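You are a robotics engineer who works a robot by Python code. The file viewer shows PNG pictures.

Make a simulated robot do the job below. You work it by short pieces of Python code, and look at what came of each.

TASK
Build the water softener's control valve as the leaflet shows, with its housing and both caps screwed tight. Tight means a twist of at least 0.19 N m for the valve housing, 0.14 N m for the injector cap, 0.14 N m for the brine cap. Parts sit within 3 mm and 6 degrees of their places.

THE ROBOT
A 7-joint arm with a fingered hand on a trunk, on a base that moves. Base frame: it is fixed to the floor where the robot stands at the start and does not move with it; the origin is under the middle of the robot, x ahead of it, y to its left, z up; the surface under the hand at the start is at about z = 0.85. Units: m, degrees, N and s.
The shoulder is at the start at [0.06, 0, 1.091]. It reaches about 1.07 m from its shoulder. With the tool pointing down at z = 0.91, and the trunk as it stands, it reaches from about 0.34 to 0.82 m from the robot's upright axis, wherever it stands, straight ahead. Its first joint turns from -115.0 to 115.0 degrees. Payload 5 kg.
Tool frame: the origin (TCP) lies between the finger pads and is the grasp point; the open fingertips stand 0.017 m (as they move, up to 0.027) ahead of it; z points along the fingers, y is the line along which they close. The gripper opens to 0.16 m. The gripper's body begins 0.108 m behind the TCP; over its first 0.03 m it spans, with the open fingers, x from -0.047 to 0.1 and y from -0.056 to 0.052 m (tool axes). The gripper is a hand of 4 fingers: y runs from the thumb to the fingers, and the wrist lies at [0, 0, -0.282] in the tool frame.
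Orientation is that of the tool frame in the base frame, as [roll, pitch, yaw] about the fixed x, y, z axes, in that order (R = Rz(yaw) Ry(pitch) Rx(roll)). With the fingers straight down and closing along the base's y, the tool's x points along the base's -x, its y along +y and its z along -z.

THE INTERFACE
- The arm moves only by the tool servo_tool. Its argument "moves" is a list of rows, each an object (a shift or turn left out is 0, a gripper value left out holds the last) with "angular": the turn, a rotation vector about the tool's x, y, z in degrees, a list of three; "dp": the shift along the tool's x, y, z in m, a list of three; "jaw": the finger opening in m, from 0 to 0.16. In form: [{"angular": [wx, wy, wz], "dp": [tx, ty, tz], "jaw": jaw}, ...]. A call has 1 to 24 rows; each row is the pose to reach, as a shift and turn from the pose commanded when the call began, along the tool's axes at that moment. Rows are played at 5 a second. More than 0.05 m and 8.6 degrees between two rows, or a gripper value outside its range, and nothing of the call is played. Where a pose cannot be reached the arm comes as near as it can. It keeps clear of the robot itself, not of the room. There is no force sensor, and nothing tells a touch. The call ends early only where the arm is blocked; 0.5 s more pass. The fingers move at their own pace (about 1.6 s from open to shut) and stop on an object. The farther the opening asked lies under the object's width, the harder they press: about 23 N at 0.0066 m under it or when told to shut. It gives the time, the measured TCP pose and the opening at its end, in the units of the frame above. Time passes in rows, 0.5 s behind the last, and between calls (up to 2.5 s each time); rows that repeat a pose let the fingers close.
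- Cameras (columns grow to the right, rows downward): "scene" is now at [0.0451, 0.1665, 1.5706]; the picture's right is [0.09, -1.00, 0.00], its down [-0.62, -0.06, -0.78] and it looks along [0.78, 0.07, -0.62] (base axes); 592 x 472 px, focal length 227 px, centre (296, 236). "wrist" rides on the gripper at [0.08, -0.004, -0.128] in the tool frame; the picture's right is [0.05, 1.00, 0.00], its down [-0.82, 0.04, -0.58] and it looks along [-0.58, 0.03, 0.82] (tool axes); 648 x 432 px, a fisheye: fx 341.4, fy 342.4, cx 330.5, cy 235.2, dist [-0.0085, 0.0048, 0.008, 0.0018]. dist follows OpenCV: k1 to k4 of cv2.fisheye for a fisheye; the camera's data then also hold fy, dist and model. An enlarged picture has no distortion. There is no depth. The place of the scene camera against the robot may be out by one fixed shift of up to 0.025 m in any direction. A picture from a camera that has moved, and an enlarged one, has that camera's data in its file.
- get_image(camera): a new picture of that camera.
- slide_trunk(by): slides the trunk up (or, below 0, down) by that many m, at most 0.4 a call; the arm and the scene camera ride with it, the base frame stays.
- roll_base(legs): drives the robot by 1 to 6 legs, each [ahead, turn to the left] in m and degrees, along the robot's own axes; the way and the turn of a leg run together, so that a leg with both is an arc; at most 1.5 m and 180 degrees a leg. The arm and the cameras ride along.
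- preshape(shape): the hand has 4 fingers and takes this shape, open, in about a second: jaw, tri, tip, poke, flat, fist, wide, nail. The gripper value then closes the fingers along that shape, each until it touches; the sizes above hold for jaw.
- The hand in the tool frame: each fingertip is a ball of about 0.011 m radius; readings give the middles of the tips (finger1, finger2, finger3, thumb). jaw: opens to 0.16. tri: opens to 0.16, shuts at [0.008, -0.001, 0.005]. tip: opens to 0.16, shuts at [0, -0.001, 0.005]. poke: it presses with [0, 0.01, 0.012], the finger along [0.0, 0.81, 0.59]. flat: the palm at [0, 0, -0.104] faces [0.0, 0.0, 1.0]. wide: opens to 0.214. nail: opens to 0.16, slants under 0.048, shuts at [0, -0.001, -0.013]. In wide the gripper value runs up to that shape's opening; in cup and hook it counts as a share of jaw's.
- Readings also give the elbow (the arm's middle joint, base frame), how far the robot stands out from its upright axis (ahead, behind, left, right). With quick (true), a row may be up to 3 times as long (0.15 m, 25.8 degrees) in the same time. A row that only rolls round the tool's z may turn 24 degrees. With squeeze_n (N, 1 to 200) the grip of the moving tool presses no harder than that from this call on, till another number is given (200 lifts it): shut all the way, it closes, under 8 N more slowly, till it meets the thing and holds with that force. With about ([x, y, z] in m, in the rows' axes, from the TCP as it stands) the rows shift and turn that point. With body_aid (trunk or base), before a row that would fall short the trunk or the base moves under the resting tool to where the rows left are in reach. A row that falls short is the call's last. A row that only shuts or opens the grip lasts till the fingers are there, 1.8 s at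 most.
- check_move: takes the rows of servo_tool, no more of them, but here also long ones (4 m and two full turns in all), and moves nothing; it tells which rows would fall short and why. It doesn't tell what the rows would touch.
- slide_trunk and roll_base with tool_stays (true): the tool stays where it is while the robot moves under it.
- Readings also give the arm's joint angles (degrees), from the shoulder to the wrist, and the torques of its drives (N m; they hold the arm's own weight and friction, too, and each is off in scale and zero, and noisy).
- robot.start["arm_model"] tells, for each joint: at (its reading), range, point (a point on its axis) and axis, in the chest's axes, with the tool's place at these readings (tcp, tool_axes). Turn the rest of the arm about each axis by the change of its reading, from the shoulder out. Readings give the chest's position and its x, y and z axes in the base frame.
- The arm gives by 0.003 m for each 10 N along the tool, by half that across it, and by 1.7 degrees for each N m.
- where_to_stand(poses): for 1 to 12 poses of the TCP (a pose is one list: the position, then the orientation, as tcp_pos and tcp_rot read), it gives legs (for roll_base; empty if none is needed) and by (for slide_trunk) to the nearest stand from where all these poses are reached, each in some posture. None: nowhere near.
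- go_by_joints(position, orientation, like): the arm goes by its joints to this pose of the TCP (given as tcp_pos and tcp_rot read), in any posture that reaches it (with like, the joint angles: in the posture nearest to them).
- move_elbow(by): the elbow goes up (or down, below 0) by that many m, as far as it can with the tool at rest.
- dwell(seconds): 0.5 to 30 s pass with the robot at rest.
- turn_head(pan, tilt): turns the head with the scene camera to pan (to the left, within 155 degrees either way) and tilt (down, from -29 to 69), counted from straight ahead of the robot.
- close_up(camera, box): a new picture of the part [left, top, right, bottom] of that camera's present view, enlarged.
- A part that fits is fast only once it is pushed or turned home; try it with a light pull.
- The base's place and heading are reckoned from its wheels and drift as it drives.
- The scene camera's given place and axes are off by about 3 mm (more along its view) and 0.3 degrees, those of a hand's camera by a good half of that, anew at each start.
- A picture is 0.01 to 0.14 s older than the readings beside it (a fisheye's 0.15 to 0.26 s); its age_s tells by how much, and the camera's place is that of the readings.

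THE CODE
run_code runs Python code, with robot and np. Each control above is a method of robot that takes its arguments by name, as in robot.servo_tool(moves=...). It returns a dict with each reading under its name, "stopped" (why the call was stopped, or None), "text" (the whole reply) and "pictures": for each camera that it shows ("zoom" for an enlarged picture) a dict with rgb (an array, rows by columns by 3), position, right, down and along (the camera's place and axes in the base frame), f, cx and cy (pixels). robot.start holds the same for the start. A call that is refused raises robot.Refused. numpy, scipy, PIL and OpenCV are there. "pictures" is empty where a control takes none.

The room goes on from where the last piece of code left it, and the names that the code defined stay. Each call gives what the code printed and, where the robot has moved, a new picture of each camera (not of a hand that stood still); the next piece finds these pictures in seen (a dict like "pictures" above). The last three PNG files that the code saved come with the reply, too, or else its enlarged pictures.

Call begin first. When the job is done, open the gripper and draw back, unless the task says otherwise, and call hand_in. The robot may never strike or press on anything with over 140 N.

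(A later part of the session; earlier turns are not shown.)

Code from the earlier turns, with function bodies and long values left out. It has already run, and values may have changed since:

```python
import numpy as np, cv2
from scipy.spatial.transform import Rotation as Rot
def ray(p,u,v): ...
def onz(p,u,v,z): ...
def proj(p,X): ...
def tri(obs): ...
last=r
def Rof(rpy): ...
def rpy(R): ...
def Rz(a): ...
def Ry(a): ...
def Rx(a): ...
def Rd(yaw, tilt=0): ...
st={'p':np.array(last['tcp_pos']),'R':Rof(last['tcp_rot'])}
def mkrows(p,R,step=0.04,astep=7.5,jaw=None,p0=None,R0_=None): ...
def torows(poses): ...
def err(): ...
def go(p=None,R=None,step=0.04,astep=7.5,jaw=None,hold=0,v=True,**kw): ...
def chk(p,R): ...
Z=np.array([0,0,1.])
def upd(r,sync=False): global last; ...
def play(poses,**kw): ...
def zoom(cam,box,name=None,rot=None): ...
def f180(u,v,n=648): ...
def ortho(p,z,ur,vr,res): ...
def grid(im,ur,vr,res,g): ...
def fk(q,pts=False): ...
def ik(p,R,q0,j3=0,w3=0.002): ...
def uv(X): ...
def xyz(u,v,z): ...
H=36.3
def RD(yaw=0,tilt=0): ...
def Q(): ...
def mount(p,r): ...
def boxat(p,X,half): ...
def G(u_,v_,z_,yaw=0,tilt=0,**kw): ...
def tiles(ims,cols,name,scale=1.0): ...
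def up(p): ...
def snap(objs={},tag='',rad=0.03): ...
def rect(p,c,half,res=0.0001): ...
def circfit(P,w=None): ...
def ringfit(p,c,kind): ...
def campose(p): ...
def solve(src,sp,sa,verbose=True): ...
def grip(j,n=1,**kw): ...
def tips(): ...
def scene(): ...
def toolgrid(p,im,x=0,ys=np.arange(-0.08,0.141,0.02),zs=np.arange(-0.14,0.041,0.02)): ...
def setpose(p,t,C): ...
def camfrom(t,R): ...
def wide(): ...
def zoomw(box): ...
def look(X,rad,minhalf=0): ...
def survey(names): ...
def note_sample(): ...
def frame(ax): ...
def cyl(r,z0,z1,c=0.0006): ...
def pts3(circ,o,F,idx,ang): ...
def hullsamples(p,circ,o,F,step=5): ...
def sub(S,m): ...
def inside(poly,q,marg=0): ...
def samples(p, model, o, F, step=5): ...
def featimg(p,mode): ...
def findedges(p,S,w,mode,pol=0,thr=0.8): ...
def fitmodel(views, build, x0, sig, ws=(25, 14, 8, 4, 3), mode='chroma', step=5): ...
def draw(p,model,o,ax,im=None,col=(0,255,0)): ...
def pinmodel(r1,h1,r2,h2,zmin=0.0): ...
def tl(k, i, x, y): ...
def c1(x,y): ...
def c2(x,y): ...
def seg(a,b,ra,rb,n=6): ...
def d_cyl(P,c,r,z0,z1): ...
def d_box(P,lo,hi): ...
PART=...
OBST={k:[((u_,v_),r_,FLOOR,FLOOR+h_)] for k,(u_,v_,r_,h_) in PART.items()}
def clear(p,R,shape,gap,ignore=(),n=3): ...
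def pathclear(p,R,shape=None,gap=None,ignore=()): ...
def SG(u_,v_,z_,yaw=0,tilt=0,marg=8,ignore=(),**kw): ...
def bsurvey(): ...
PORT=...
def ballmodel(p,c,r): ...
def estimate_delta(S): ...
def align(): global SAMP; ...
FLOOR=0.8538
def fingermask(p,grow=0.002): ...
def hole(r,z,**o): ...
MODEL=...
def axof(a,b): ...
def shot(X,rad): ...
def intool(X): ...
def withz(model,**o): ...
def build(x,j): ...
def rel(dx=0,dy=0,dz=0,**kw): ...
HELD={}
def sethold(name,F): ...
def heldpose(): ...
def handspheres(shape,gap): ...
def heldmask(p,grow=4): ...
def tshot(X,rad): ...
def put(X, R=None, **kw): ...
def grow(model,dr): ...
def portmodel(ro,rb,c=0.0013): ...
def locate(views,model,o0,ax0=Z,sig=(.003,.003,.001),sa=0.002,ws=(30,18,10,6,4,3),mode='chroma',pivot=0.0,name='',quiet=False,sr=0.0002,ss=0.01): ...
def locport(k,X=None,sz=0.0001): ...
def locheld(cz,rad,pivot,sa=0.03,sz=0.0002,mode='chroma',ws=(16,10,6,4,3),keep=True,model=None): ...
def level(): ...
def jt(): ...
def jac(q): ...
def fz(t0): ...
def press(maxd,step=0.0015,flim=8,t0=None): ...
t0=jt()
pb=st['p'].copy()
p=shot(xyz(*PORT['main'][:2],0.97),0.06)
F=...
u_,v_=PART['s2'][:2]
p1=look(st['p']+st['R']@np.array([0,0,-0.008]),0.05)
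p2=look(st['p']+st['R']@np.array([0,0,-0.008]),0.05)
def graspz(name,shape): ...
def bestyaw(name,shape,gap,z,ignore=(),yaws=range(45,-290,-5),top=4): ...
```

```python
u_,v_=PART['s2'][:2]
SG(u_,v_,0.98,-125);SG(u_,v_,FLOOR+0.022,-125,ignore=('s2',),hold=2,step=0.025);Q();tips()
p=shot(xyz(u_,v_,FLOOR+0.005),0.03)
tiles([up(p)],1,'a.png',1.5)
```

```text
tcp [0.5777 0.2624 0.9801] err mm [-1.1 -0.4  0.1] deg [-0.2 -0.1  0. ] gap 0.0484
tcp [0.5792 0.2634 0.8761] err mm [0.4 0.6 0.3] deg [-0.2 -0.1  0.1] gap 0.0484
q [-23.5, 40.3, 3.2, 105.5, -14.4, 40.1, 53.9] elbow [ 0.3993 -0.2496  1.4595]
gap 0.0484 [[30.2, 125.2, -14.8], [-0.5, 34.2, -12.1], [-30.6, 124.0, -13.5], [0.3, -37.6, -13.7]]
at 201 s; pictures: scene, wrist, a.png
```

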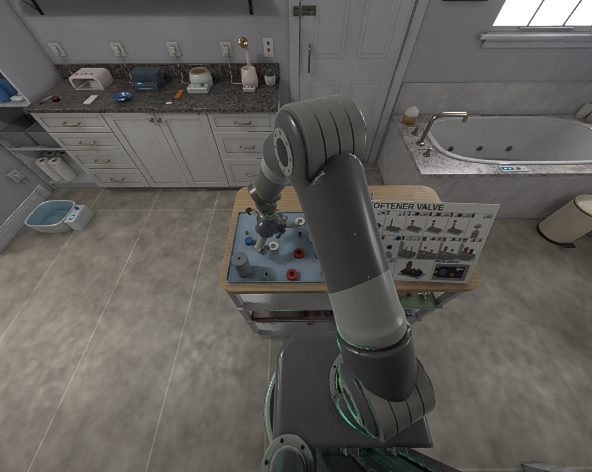

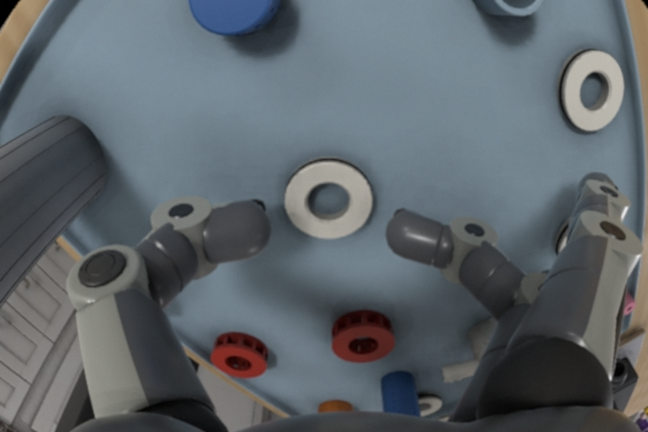

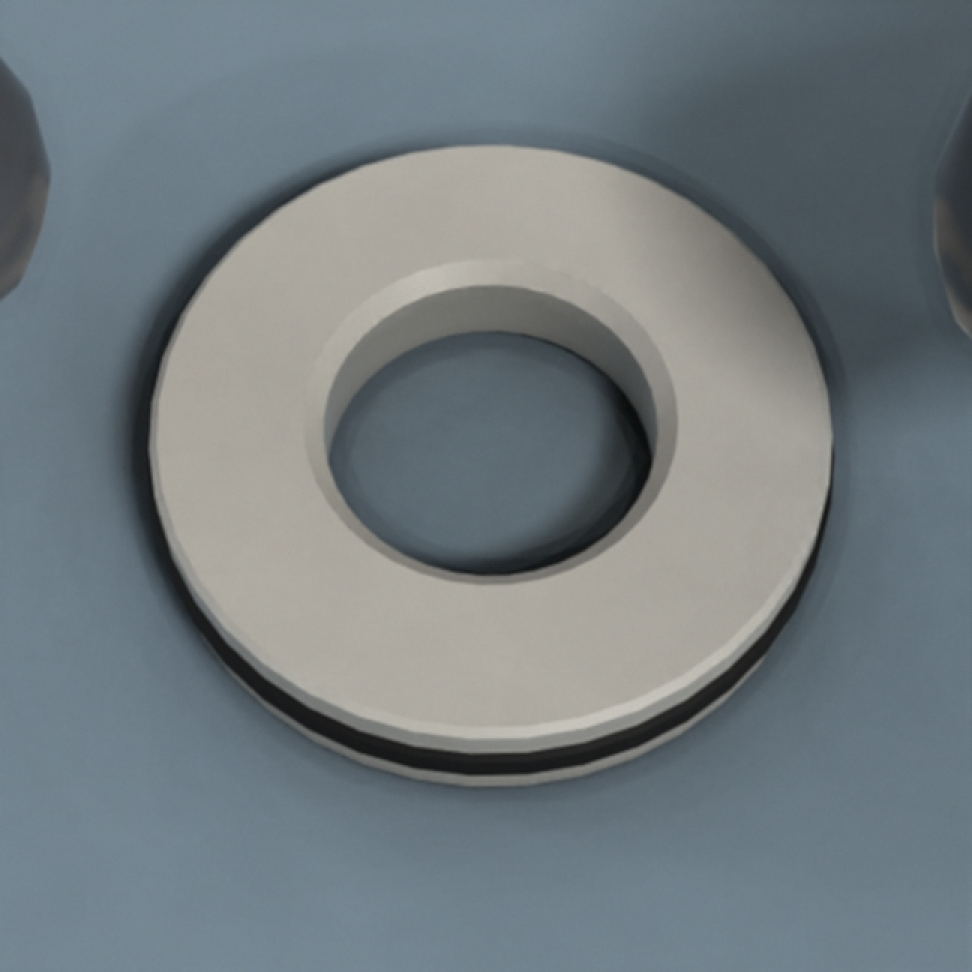

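```python
def sealmodel(ro=.0214,ri=.0105,zf=.0057,zb=.0067):
    return [('sil',[(ro,zf),(ro,.0074),(ro-.0006,.008)],{'pol':-1,'mode':'gray'}),('circ',[(ri,zb)],{'pol':1,'mode':'gray'})]
def build(x,j): return sealmodel(*x[2:6]),xyz(x[0],x[1],FLOOR),Z
F=fitmodel([p],build,[u_,v_,.0214,.0105,.0057,.0067],[.003,.003,.0003,.0003,.0005,.0005],ws=(24,14,8,5,3),step=4)
print(np.round(F['x']*1000,2),F['inl'])
MODEL['seal']=sealmodel(*F['x'][2:6]);o=xyz(*F['x'][:2],FLOOR);print(intool(o)*1000)
G2=locate(p,MODEL['seal'],o,sig=(.002,.002,.003),sa=0.03,ss=0.0001,sr=0.00001,ws=(8,5,3),name='free')
tiles([draw(p,*build(F['x'],0))[::-1,::-1]],1,'a.png')
```

```text
[ 620.54 -132.61   21.61    9.14    5.79    4.14] 0.8917647058823529
[-2.2753 -0.1875 22.    ]
free o [ 620.56 -132.6   853.82] tilt [-0.1  0. ] dr 0.00 s -0.000 sd [0.04 0.07 0.12 0.13 0.13] inl 0.89 n 425
at 201 s; pictures: a.png
```

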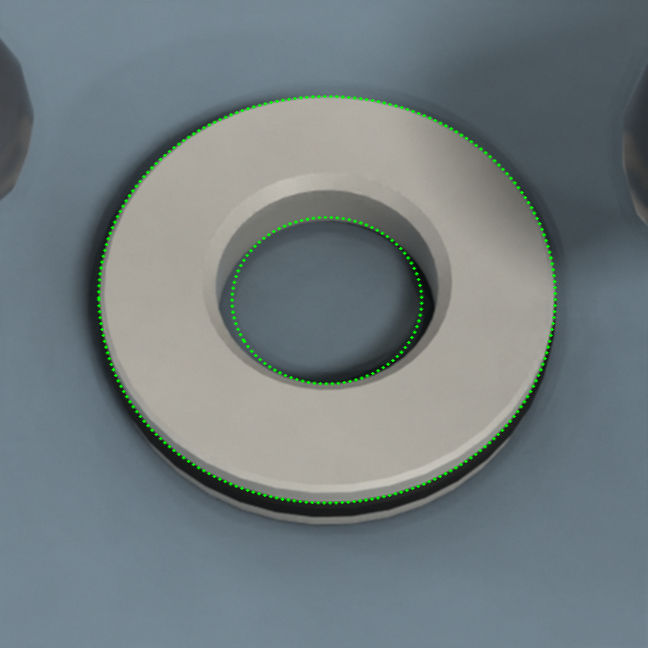

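```python
def sealmodel(ro=.0215,ri=.0105,zf=.0058,zb=.0067,zc=.0013):
    return [('sil',[(ro,zf),(ro,.0074),(ro-.0006,.008)],{'pol':-1,'mode':'gray'}),('circ',[(ri,zb)],{'pol':1,'mode':'gray','arc':(0.3,1)}),('circ',[(ri,zc)],{'pol':1,'mode':'gray','arc':(-1,-0.5)})]
MODEL['seal']=sealmodel()
F=locate(p,MODEL['seal'],o,sig=(.002,.002,.0001),ws=(12,8,5,3),name='s2')
o=F['o']
go([o[0],o[1],FLOOR+0.005],step=0.008,hold=1)
t0=jt()
press(0.009,step=0.001,flim=2.5,t0=t0)
print(st['p'][2]-FLOOR);tips()
p=shot(o+0.005*Z,0.035)
F=locate(p,MODEL['seal'],o,sig=(.002,.002,.003),ss=0.0001,sr=0.00001,ws=(20,12,8,5,3),name='s2');print(intool(F['o'])*1000)
tiles(F['vis'],1,'a.png')
```

```text
s2 o [ 620.53 -132.63  853.79] tilt [-0.01  0.01] dr 0.06 s 0.003 sd [0.03 0.05 0.1  0.08 0.08] inl 1.00 n 460
tcp [0.5798 0.2599 0.8593] err mm [ 1.2 -0.6  0.5] deg [-0.2 -0.1  0.1] gap 0.0484
down 1.0  zerr -0.2  F 1.1 gap 0.0484
down 2.0  zerr 0.0  F 2.3 gap 0.0484
down 3.0  zerr 0.1  F 0.6 gap 0.0484
down 4.0  zerr 0.4  F 1.5 gap 0.0484
down 5.0  zerr 0.0  F 0.4 gap 0.0484
down 6.0  zerr 0.7  F 2.7 gap 0.0486
-0.0010000000000000009
gap 0.0486 [[30.2, 125.2, -14.8], [-0.5, 34.2, -12.1], [-30.6, 124.0, -13.5], [0.3, -37.6, -13.7]]
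s2 o [ 622.01 -131.11  854.22] tilt [0.05 0.01] dr 0.01 s 0.000 sd [0.04 0.06 0.1  0.09 0.09] inl 0.92 n 391
[ 2.0916  0.341  -1.4209]
at 205 s; pictures: scene, wrist, a.png
```

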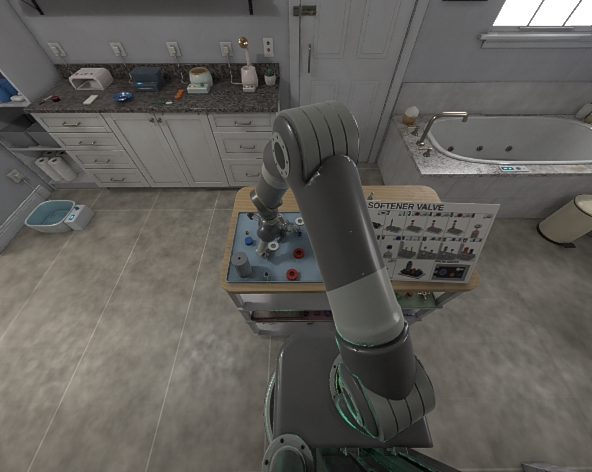

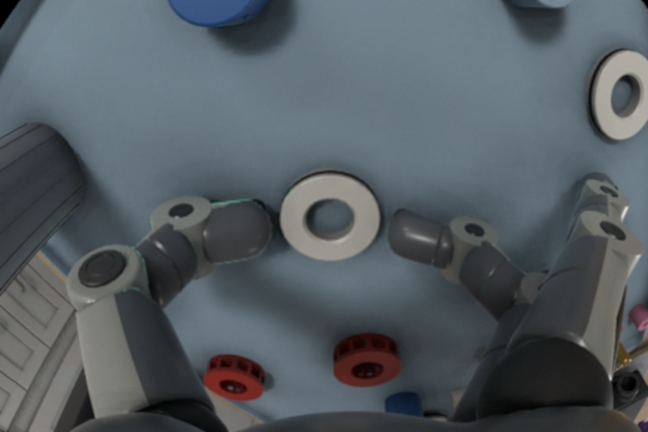

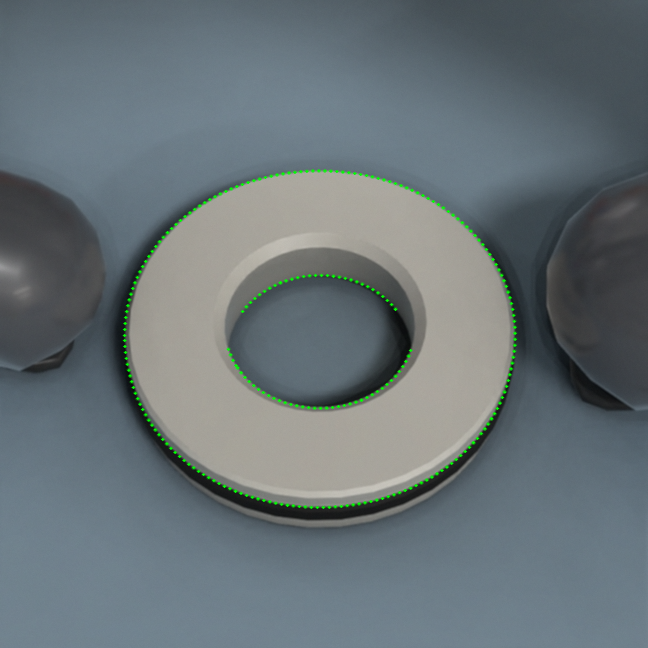

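```python
def locseal(o,sz=0.002,name='seal',ws=(20,12,8,5,3),sa=0.002):
    p=shot(o+0.005*Z,0.035)
    return locate(p,MODEL['seal'],o,sig=(.002,.002,sz),sa=sa,ss=0.0001,sr=0.00001,ws=ws,name=name,quiet=True)
o=F['o'].copy()
def rep(tag):
    F=locseal(o);print(tag,'world',np.round(uv(F['o'])*1000,2),'tool',np.round(intool(F['o'])*1000,2),'read err',np.round(uv(err()[0])*1000,1),last['t']);return F
go([o[0],o[1],FLOOR+0.004],v=False);rep('a')
upd(robot.dwell(seconds=1));rep('a+1')
go([o[0],o[1],FLOOR+0.05],v=False,step=0.025);rep('up')
upd(robot.dwell(seconds=1));rep('up+1')
go([o[0],o[1],FLOOR+0.004],v=False,step=0.025,hold=2);rep('down')
upd(robot.dwell(seconds=1));F=rep('down+1')
```

```text
a world [ 622.22 -130.85  856.58] tool [0.34 0.02 1.22] read err [-0.3 -0.  -0.2] 205.3
a+1 world [ 621.85 -131.34  854.74] tool [-0.27 -0.    3.06] read err [-0.3 -0.  -0.4] 206.3
up world [ 621.57 -131.58  855.52] tool [-0.63 -0.1  48.28] read err [ 1.3 -1.4 -0.1] 207.2
up+1 world [ 621.62 -131.21  855.4 ] tool [-0.3  -0.27 48.4 ] read err [-0.3  0.4 -1.2] 208.2
down world [ 621.14 -131.87  855.07] tool [-1.12 -0.29  2.73] read err [0.2 1.  0. ] 209.2
down+1 world [ 621.77 -131.61  854.76] tool [-0.55  0.09  3.04] read err [0.2 1.  0. ] 210.2
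at 210 s; pictures: scene, wrist, 439_zoom.png, 441_zoom.png, 443_zoom.png
```

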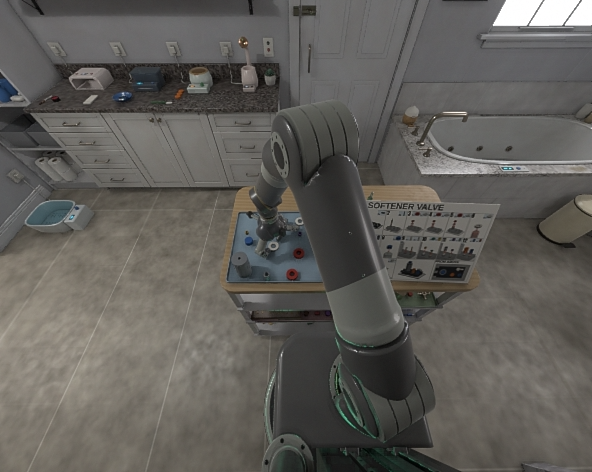

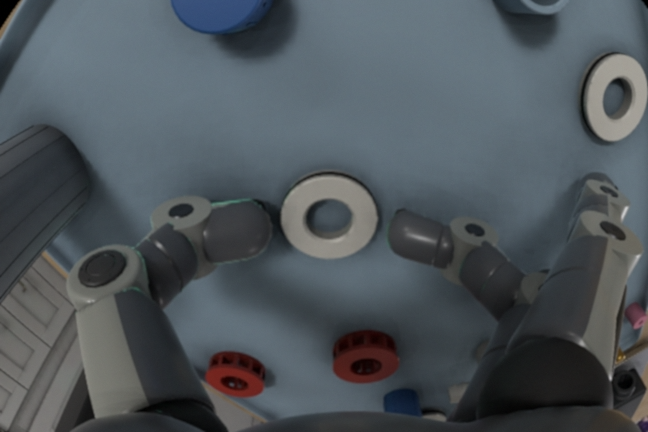

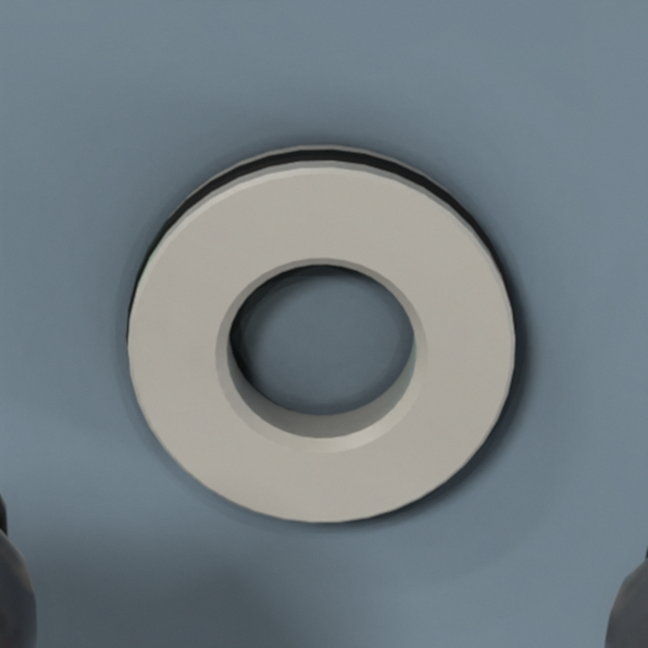

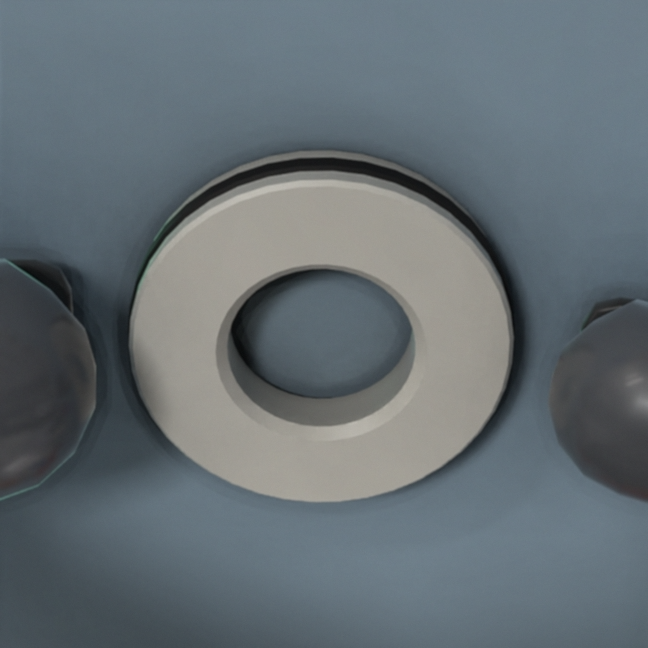

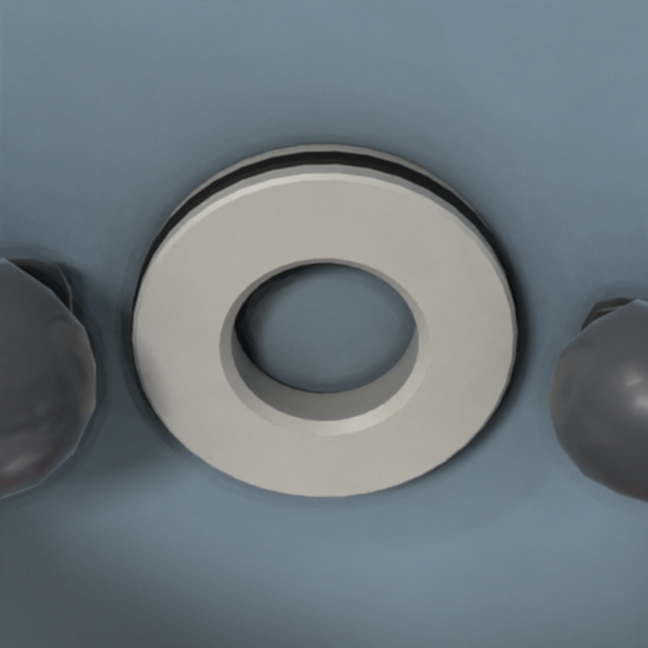

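```python
SET={'t':-1}
def settle(s=1.0):
    if SET['t']!=last['t']:
        upd(robot.dwell(seconds=s));SET['t']=last['t']
def shot(X,rad):
    settle();p=look(X,rad);p['mask']=fingermask(p);return p
o=F['o'].copy()
go([o[0],o[1],o[2]+0.001],v=False,step=0.002);settle();t0=jt()
press(0.006,step=0.001,flim=3.5,t0=t0)
F=rep('contact');print(fz(t0));tips()
```

```text
down 1.0  zerr -0.2  F 0.4 gap 0.0486
down 2.0  zerr -0.3  F 0.4 gap 0.0486
down 3.0  zerr 0.8  F -0.7 gap 0.0486
down 4.0  zerr 2.1  F 2.7 gap 0.0486
down 5.0  zerr 2.9  F 5.8 gap 0.0486
contact world [ 621.99 -131.88  852.83] tool [-0.1   0.33 -2.07] read err [0.8 1.3 3. ] 215.0
4.307354668904965
gap 0.0481 [[30.2, 125.2, -14.8], [-0.5, 34.2, -12.1], [-30.3, 123.2, -12.7], [0.3, -37.6, -13.7]]
at 215 s; pictures: scene, wrist, 453_zoom.png
```

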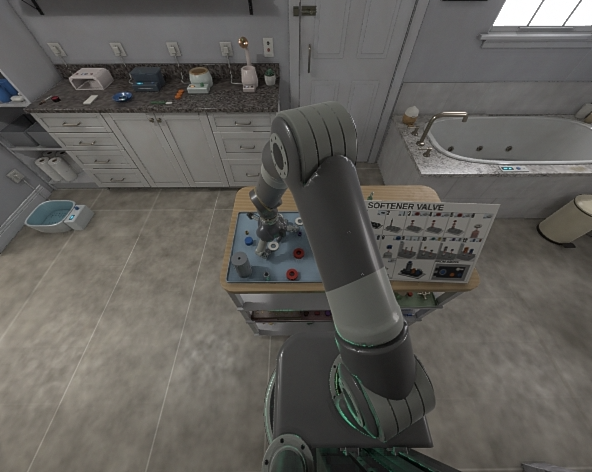

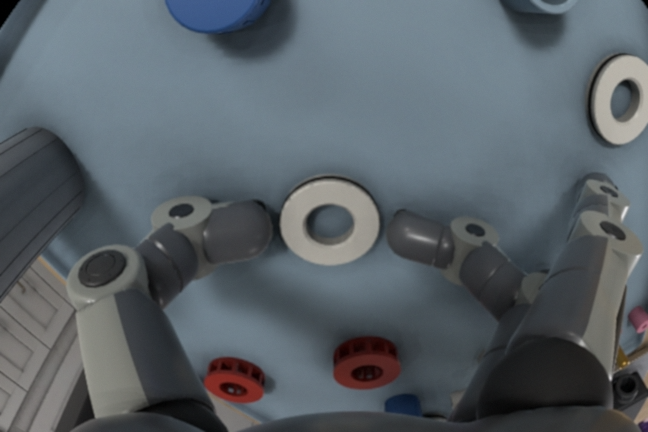

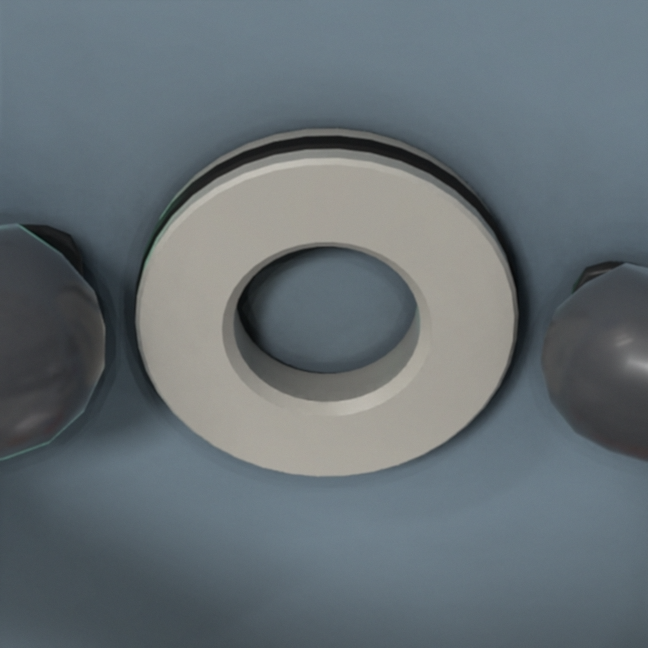

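```python
def shutlift(n,h=0.04,step=0.008,rows=1):
    p0=st['p'].copy();ps=[(p0,st['R'],0.0)]*rows+[(p0+min(h,step*k)*Z,st['R'],0.0) for k in range(1,int(np.ceil(h/step))+1)]
    return play(ps,squeeze_n=n)
go(st['p']+0.0016*Z,v=False,hold=2)
HELD.update(name='seal',o=np.array([0,0,-0.002]),ax=np.array([0,0,-1.]))
shutlift(6,0.048);tips();settle();tips()
o,ax=heldpose();p=shot(o+0.005*ax,0.04)
F=locate(p,MODEL['seal'],o,ax,sig=(.002,.002,.003),sa=0.1,ss=0.0001,sr=0.00001,ws=(30,20,12,8,5,3),pivot=0.005,name='seal');print(intool(F['o'])*1000)
tiles(F['vis'],1,'a.png')
```

```text
gap 0.0341 [[30.0, 97.6, 3.2], [0.0, 27.1, -12.2], [-29.8, 103.4, 1.1], [-0.6, -30.9, -14.1]]
gap 0.0341 [[30.2, 95.5, 3.6], [0.0, 27.1, -12.2], [-29.7, 94.3, 5.1], [-0.6, -30.9, -14.1]]
seal o [ 621.8  -130.9   899.88] tilt [-6.79  1.13] dr 0.00 s -0.000 sd [0.09 0.14 0.27 0.2  0.24] inl 0.91 n 253
[ 0.5993 -0.3789  0.4775]
at 219 s; pictures: scene, wrist, a.png
```

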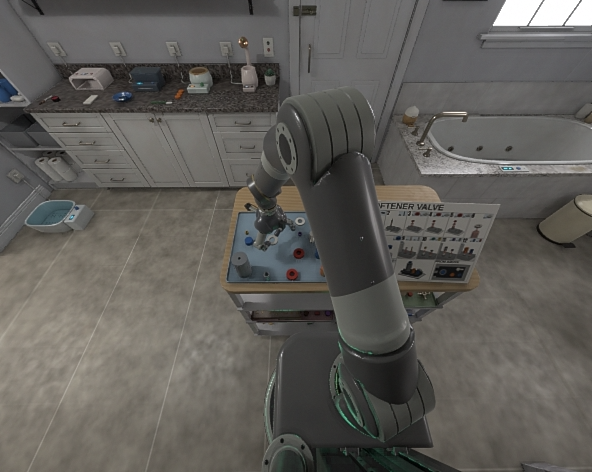

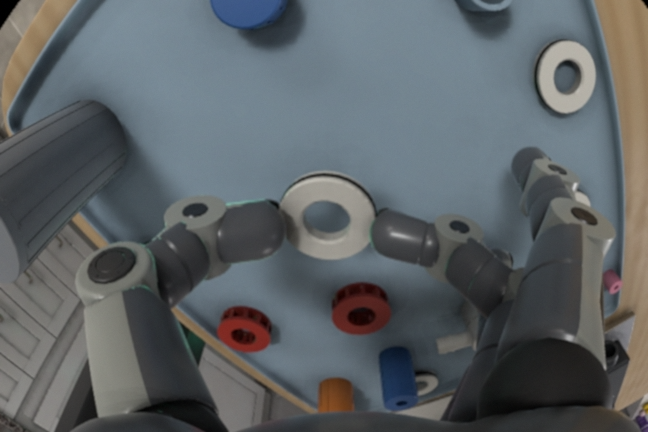

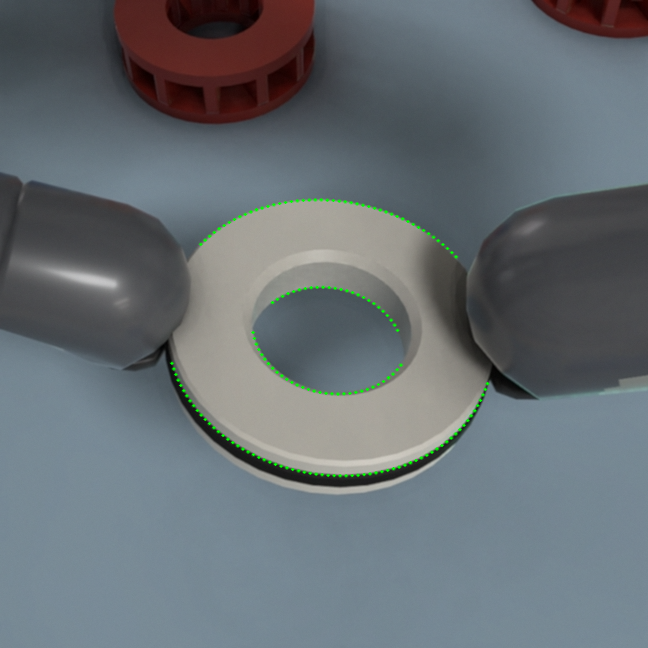

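```python
sethold('seal',F);del OBST['s2'];print(np.degrees(HELD['ax'][:2]))
S=scene();c=proj(S,F['o'])[0]+[5,0]
a=zoom('scene',[c[0]-24,c[1]-22,c[0]+24,c[1]+16])
b=look(st['p']+st['R']@np.array([0,-0.022,-0.004]),0.018);c_=look(st['p']+st['R']@np.array([0,0.022,-0.004]),0.018)
tiles([a['rgb'],up(c_),up(b)],3,'a.png',0.8)
```

```text
[-2.9455 -6.1657]
at 219 s; pictures: a.png
```

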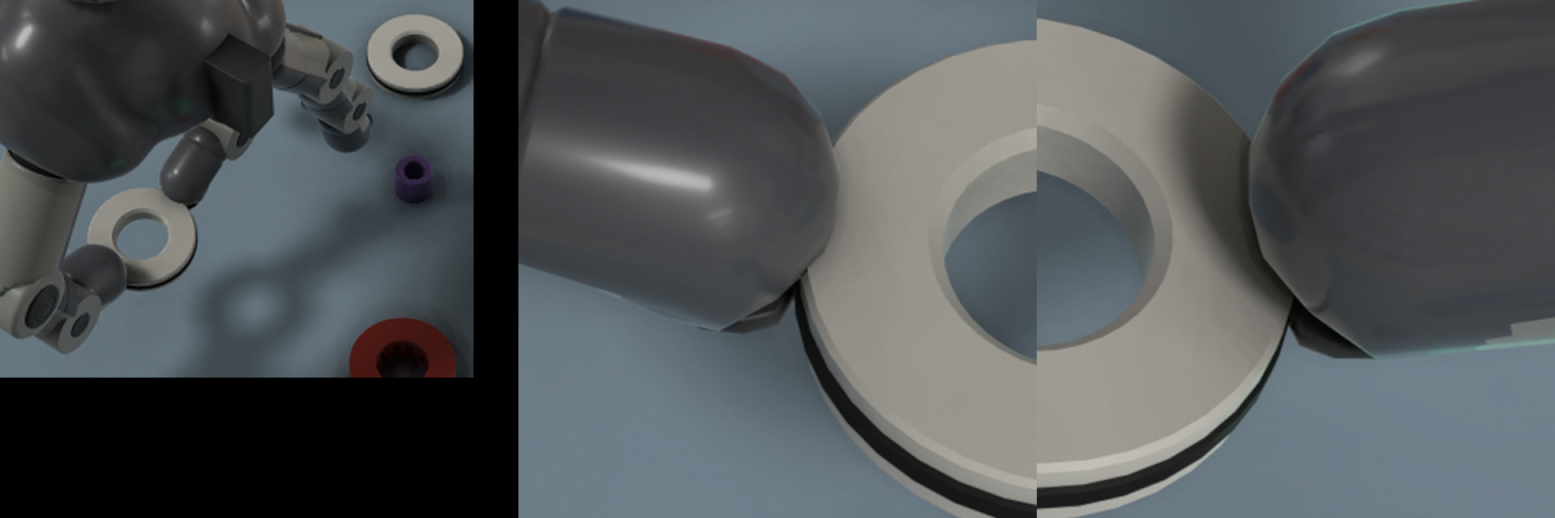

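```python
def SGp(p,R,marg=5,ignore=(),**kw):
    c=pathclear(np.array(p),R,ignore=ignore)
    if c[0]<marg: raise RuntimeError('clearance %s'%(c,))
    return go(p,R,**kw)
def yawnow():
    x=-st['R'][:,0];y=np.degrees(np.arctan2(x[1],x[0]))-H
    return (y-60)%360-300   # range -300..60
def turnto(p,R,yaw,**kw):
    # split big turns so that they go the right way round
    y0=yawnow();n=int(abs(yaw-y0)//120)+1;p0=st['p'].copy()
    for k in range(1,n+1):
        SGp(p0+(np.array(p)-p0)*k/n,Rz((yaw-y0)*(k/n-1))@R,v=False,**kw)
def levelR(yaw):
    R=RD(yaw);ax=R@HELD['ax'];w=np.cross(ax,Z);return Rot.from_rotvec(w/max(np.linalg.norm(w),1e-9)*np.arcsin(np.linalg.norm(w))).as_matrix()@R
def rise(z,step=0.025):
    if st['p'][2]<z-1e-4: go([st['p'][0],st['p'][1],z],step=step,v=False)
def tobody(X,yaw,zs=1.08,step=0.03):
    rise(zs);R=levelR(yaw) if HELD else RD(yaw)
    turnto(xyz(0.78,-0.33,zs),R,yaw,step=step,astep=6)
    p=np.array(X)-(R@HELD['o'] if HELD else 0);p[2]=zs
    SGp(p,R,step=step,v=False)
def totray(u_,v_,yaw,zs=1.08):
    rise(zs)
    if uv(st['p'])[1]<-0.40: SGp(xyz(0.78,-0.33,st['p'][2]),RD(yawnow()),v=False)
    turnto(xyz(u_,v_,zs),RD(yaw),yaw)
def locring(ws=(16,10,6,4,3),keep=True,sz=0.001):
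    o,ax=heldpose();p=shot(o+0.005*ax,0.035)
    if 'ringocc' in globals() and ringocc is not None: p['mask']=p['mask']|modelmask(p,*ringocc)
    F=locate(p,MODEL[HELD['name']],o,ax,sig=(.001,.001,sz),sa=0.05,ss=0.0001,sr=0.00001,ws=ws,pivot=0.005,name=HELD['name'])
    if keep: sethold(HELD['name'],F)
    return F
def modelmask(p,model,o,ax,grow=4):
    m=np.zeros(p['rgb'].shape[:2],np.uint8)
    for mm in model:
        if mm[0] in('sil','hide'): cv2.fillConvexPoly(m,hullsamples(p,mm[1],o,frame(ax))['poly'].astype(np.int32),1)
    return cv2.dilate(m,np.ones((2*grow+1,2*grow+1),np.uint8))>0
HULL={'seal':[('sil',cyl(.0218,0,.008))],'spacer':[('sil',cyl(.0216,0,.014))]}
def heldmask(p,grow=4): return modelmask(p,HULL.get(HELD['name'],MODEL[HELD['name']]),*heldpose(),grow)
PIS={'o':xyz(PORT['main'][0],PORT['main'][1],0.895),'ax':Z.copy()}
STACK=0.915
def locpiston(rodfree=False):
    settle();p=look(PIS['o']+0.085*PIS['ax'],0.055);m=heldmask(p) if HELD else False
    if rodfree: m=m&~modelmask(p,[('sil',cyl(.0045,.108,.127))],PIS['o'],PIS['ax'],8)
    p['mask']=fingermask(p)|m
    F=locate(p,withz(MODEL['piston'],zmin=STACK-0.895+0.018),PIS['o'],PIS['ax'],sig=(.0005,.0005,.0002),sa=0.02,pivot=0.012,name='piston',ws=(20,12,8,5,3))
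    PIS.update(o=F['o'],ax=F['ax']);return F
def pisat(z): return PIS['o']+PIS['ax']*(z-PIS['o'][2])/PIS['ax'][2]
ringocc=None
tobody(pisat(1.0),-60)
put(pisat(1.0)+0.045*Z,step=0.02);Q()
F=locring();print(np.degrees(HELD['ax'][:2]),HELD['o']*1000);P=locpiston()
tiles(F['vis']+P['vis'],2,'a.png')
```

```text
tcp [0.923  0.0382 1.046 ] err mm [1.2 0.7 0.5] deg [-0.1 -0.2 -0.1] gap 0.0337
q [14.7, 40.6, 6.3, 75.0, -34.1, 80.1, -58.0] elbow [ 0.4168 -0.4307  1.4585]
seal o [ 764.99 -514.65 1044.79] tilt [2.54 1.15] dr 0.01 s -0.000 sd [0.06 0.13 0.21 0.17 0.18] inl 0.80 n 286
[-3.2237 -3.4061] [0.8285 0.374  0.5963]
piston o [ 763.53 -515.52  895.  ] tilt [ 0.05 -0.35] dr 0.06 s 0.002 sd [0.22 0.42 0.2  0.18 0.35] inl 1.00 n 73
at 227 s; pictures: scene, wrist, a.png
```

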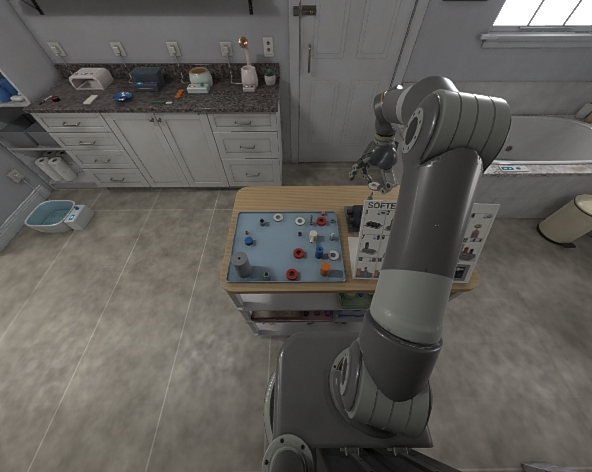

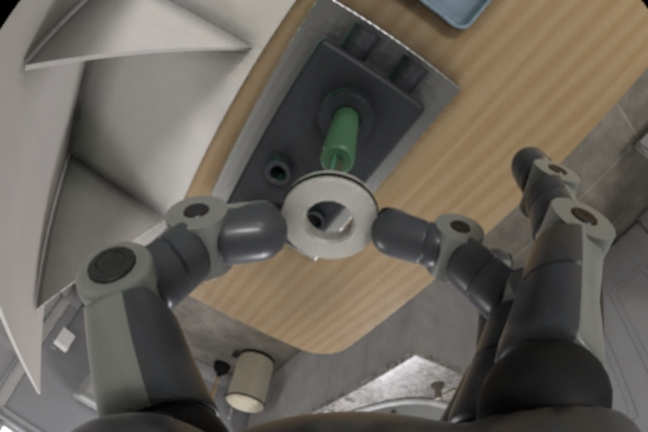

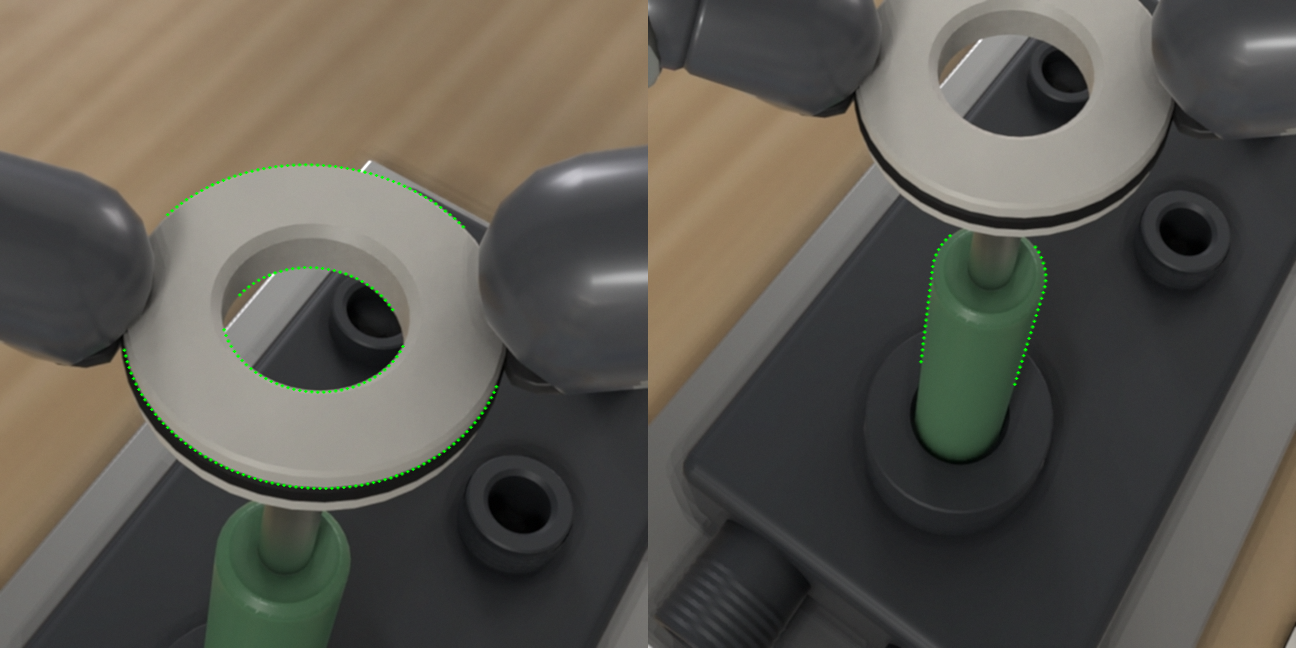

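```python
put(pisat(1.03),level(),step=0.015,v=False);put(pisat(0.993),step=0.012)
ringocc=([('sil',cyl(.0045,.094,.127))],PIS['o'],PIS['ax'])
F=locring();print(np.degrees(HELD['ax'][:2]),HELD['o']*1000);P=locpiston(True)
print('offset',uv(F['o']-pisat(F['o'][2]))*1000)
tiles(F['vis']+P['vis'],2,'a.png')
```

```text
tcp [0.9219 0.0352 0.9931] err mm [ 0.3 -0.3 -0.6] deg [-0.1  0.3 -0.1] gap 0.0331
seal o [ 763.04 -516.52  992.69] tilt [-1.13 -0.25] dr 0.01 s -0.000 sd [0.07 0.13 0.21 0.19 0.2 ] inl 0.84 n 231
[-2.8712 -4.5069] [ 0.7785 -0.3169  0.948 ]
piston o [ 764.54 -514.84  895.01] tilt [ 0.12 -0.63] dr 0.09 s -0.000 sd [0.24 0.37 0.2  0.15 0.24] inl 0.89 n 66
offset [-1.7063 -0.6023  0.    ]
at 230 s; pictures: scene, wrist, a.png
```

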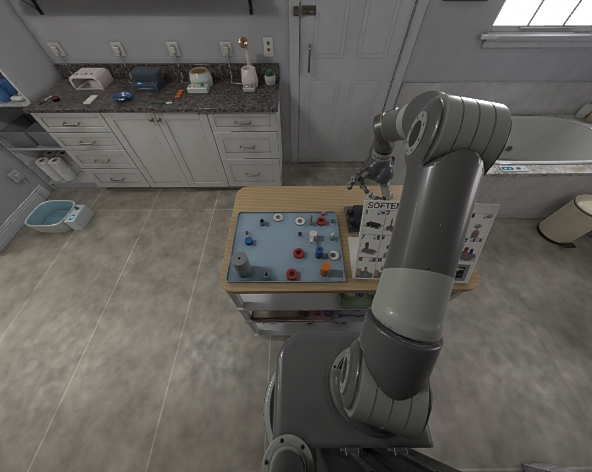

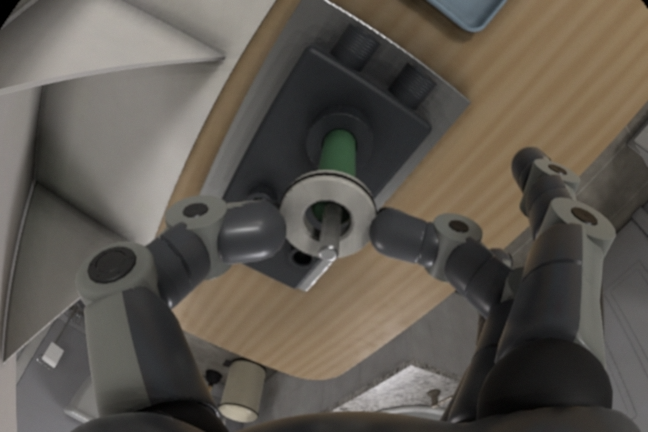

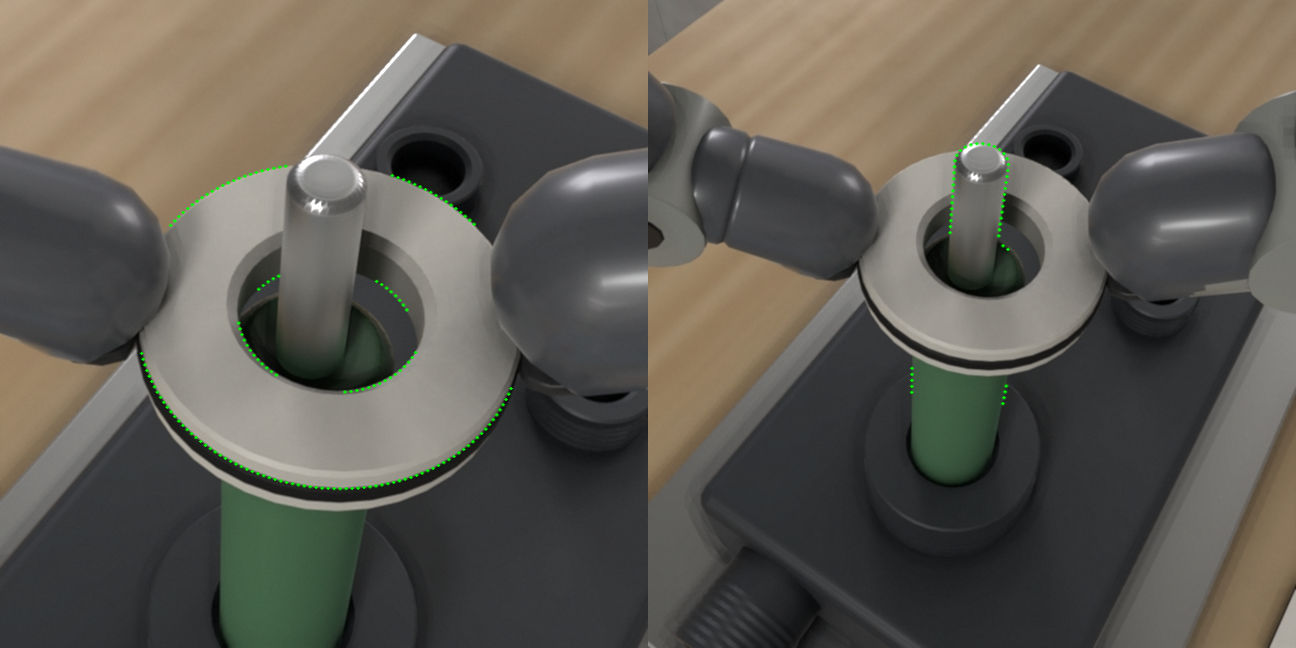

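```python
put(pisat(0.9915),level(),hold=2,v=False)
ringocc=([('sil',cyl(.0045,.094,.127))],PIS['o'],PIS['ax'])
F=locring();P=locpiston(True);print('offset',uv(F['o']-pisat(F['o'][2]))*1000)
t0=jt();h0=HELD['o'].copy()
put(pisat(0.975),step=0.003);print('F',fz(t0))
ringocc=(MODEL['piston'][1:]+[('sil',cyl(.0102,.088,.094))],PIS['o'],PIS['ax'])
F=locring();print((HELD['o']-h0)*1000,np.degrees(HELD['ax'][:2]))
tiles(F['vis']+P['vis'],2,'a.png')
```

```text
seal o [ 764.69 -515.91  991.5 ] tilt [ 0.1  -0.04] dr 0.01 s -0.000 sd [0.07 0.13 0.22 0.19 0.21] inl 0.78 n 241
piston o [ 763.97 -515.03  895.01] tilt [ 0.18 -0.79] dr 0.08 s 0.001 sd [0.21 0.37 0.2  0.13 0.22] inl 0.87 n 68
offset [0.4261 0.4519 0.    ]
tcp [0.9227 0.0367 0.9757] err mm [ 0.4  0.1 -0.3] deg [-0.2 -0.4  0. ] gap 0.0327
F -0.3892224875396441
seal o [ 764.3  -516.24  974.78] tilt [-0.09  0.14] dr -0.00 s -0.000 sd [0.07 0.13 0.2  0.19 0.2 ] inl 0.90 n 230
[-0.125   0.0413  0.223 ] [-2.7069 -4.5121]
at 234 s; pictures: scene, wrist, a.png
```

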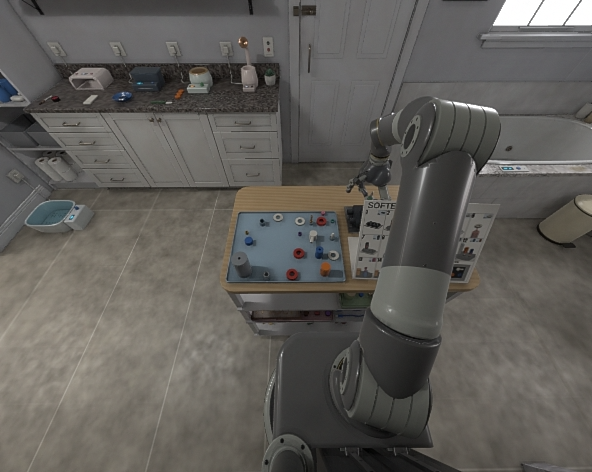

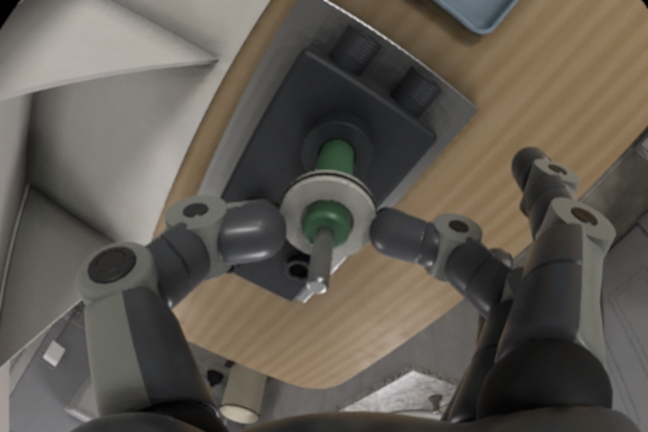

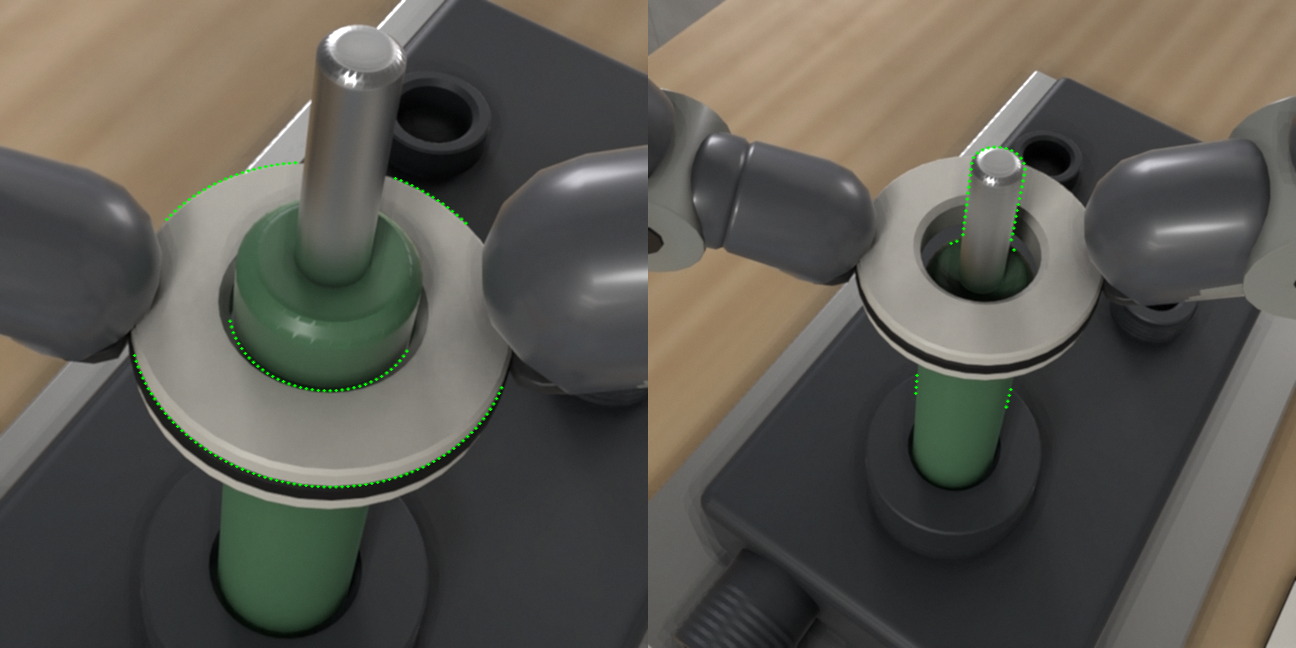

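```python
print(clear(pisat(0.925)-st['R']@HELD['o'],st['R'],'nail',0.048,n=4))
put(pisat(0.925),step=0.008);print('F',fz(t0))
grip(0.048,2);HELD.clear();tips()
go(st['p']+0.03*Z,step=0.01,v=False)
def locstack(kind,z):
    o=pisat(z);p=shot(o+0.01*Z,0.04)
    p['mask']=p['mask']|modelmask(p,[('sil',cyl(.0102,z+(.008 if kind=='seal' else .014)-.895+0.004,.094))]+MODEL['piston'][1:],PIS['o'],PIS['ax'])
    return locate(p,MODEL[kind][:2],o,sig=(.001,.001,.002),sa=0.02,ss=0.0001,sr=0.00001,ws=(20,12,8,5,3),name=kind)
F=locstack('seal',0.915)
tiles(F['vis'],1,'a.png')
```

```text
[(9.4, 'piston', 'palm'), (11.0, 'body', 'f1b'), (12.2, 'port_main', 'f2'), (46.4, 'port_inj', 'th')]
tcp [0.9223 0.0388 0.9257] err mm [ 0.6  1.7 -0.5] deg [-0.2 -0.4 -0.1] gap 0.0327
F -0.4813672659559415
gap 0.0489 [[30.8, 124.3, -14.0], [0.0, 34.6, -10.4], [-31.0, 123.9, -14.1], [-0.2, -36.7, -13.9]]
seal o [ 764.28 -514.8   917.2 ] tilt [-0.18  0.49] dr 0.01 s 0.000 sd [0.06 0.11 0.18 0.25 0.29] inl 0.95 n 250
at 240 s; pictures: scene, wrist, a.png
```

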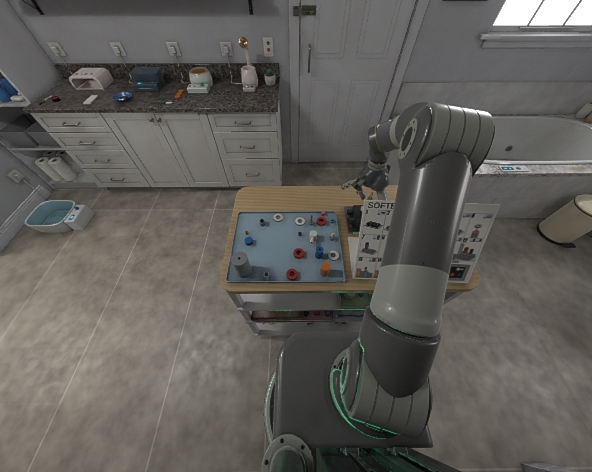

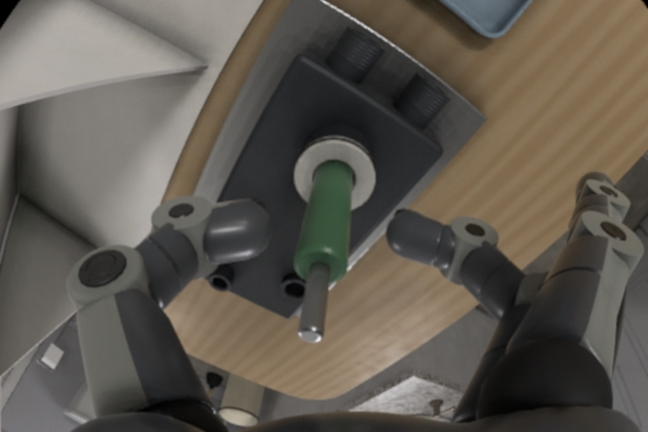

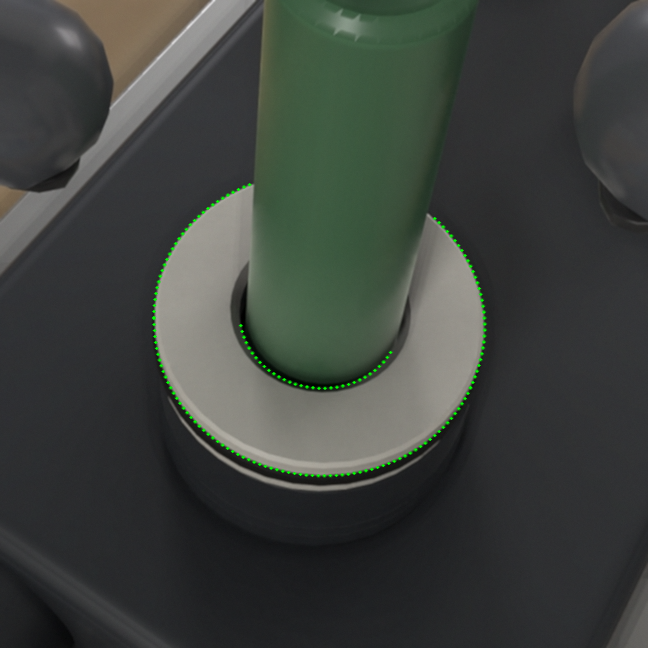

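```python
STACK=0.923;OBST['stack']=[(PORT['main'][:2],.0216,.915,STACK)]
MODEL['spacer']=[('circ',[(.02135,.014)],{'mode':'gray','out':True}),('circ',[(.0105,.014)],{'mode':'gray'}),('circ',[(.02135,0)],{'mode':'gray','out':True,'arc':(0.6,1)})]
rise(1.08)
u_,v_=PART['r2'][:2]
totray(u_,v_,-60)
upd(robot.preshape(shape='tip'));grip(0.056,2)
print(bestyaw('r2','tip',0.056,graspz('r2','tip')))
SG(u_,v_,FLOOR+0.04,-60,ignore=('r2',),step=0.03)
def locloose(kind,o,sz=0.002,ws=(24,14,8,5,3),sa=0.002,**kw):
    p=shot(o+0.007*Z,0.035)
    return locate(p,MODEL[kind],o,sig=(.002,.002,sz),sa=sa,ss=0.0001,sr=0.00001,ws=ws,name=kind,**kw)
F=locloose('spacer',xyz(u_,v_,FLOOR));print(intool(F['o'])*1000);tips()
tiles(F['vis'],1,'a.png')
```

```text
[(24.0, -50, 'purple', 'f3b'), (5.3, 20, 'barb', 'th'), (5.0, -90, 'elbow', 'f3b'), (0.8, -25, 'bcap', 'th')]
tcp [0.6085 0.1596 0.8942] err mm [-1.3  0.7  0.4] deg [0.  0.1 0.2] gap 0.0559
spacer o [ 585.72 -233.99  854.22] tilt [-0.02  0.01] dr 0.02 s 0.000 sd [0.03 0.05 0.09 0.09 0.08] inl 0.97 n 523
[-0.9756 -0.3236 39.5834]
gap 0.0559 [[29.3, 123.0, -14.0], [0.3, 38.5, 6.9], [-29.9, 123.7, -13.7], [0.1, -40.8, 3.6]]
at 251 s; pictures: scene, wrist, a.png
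```

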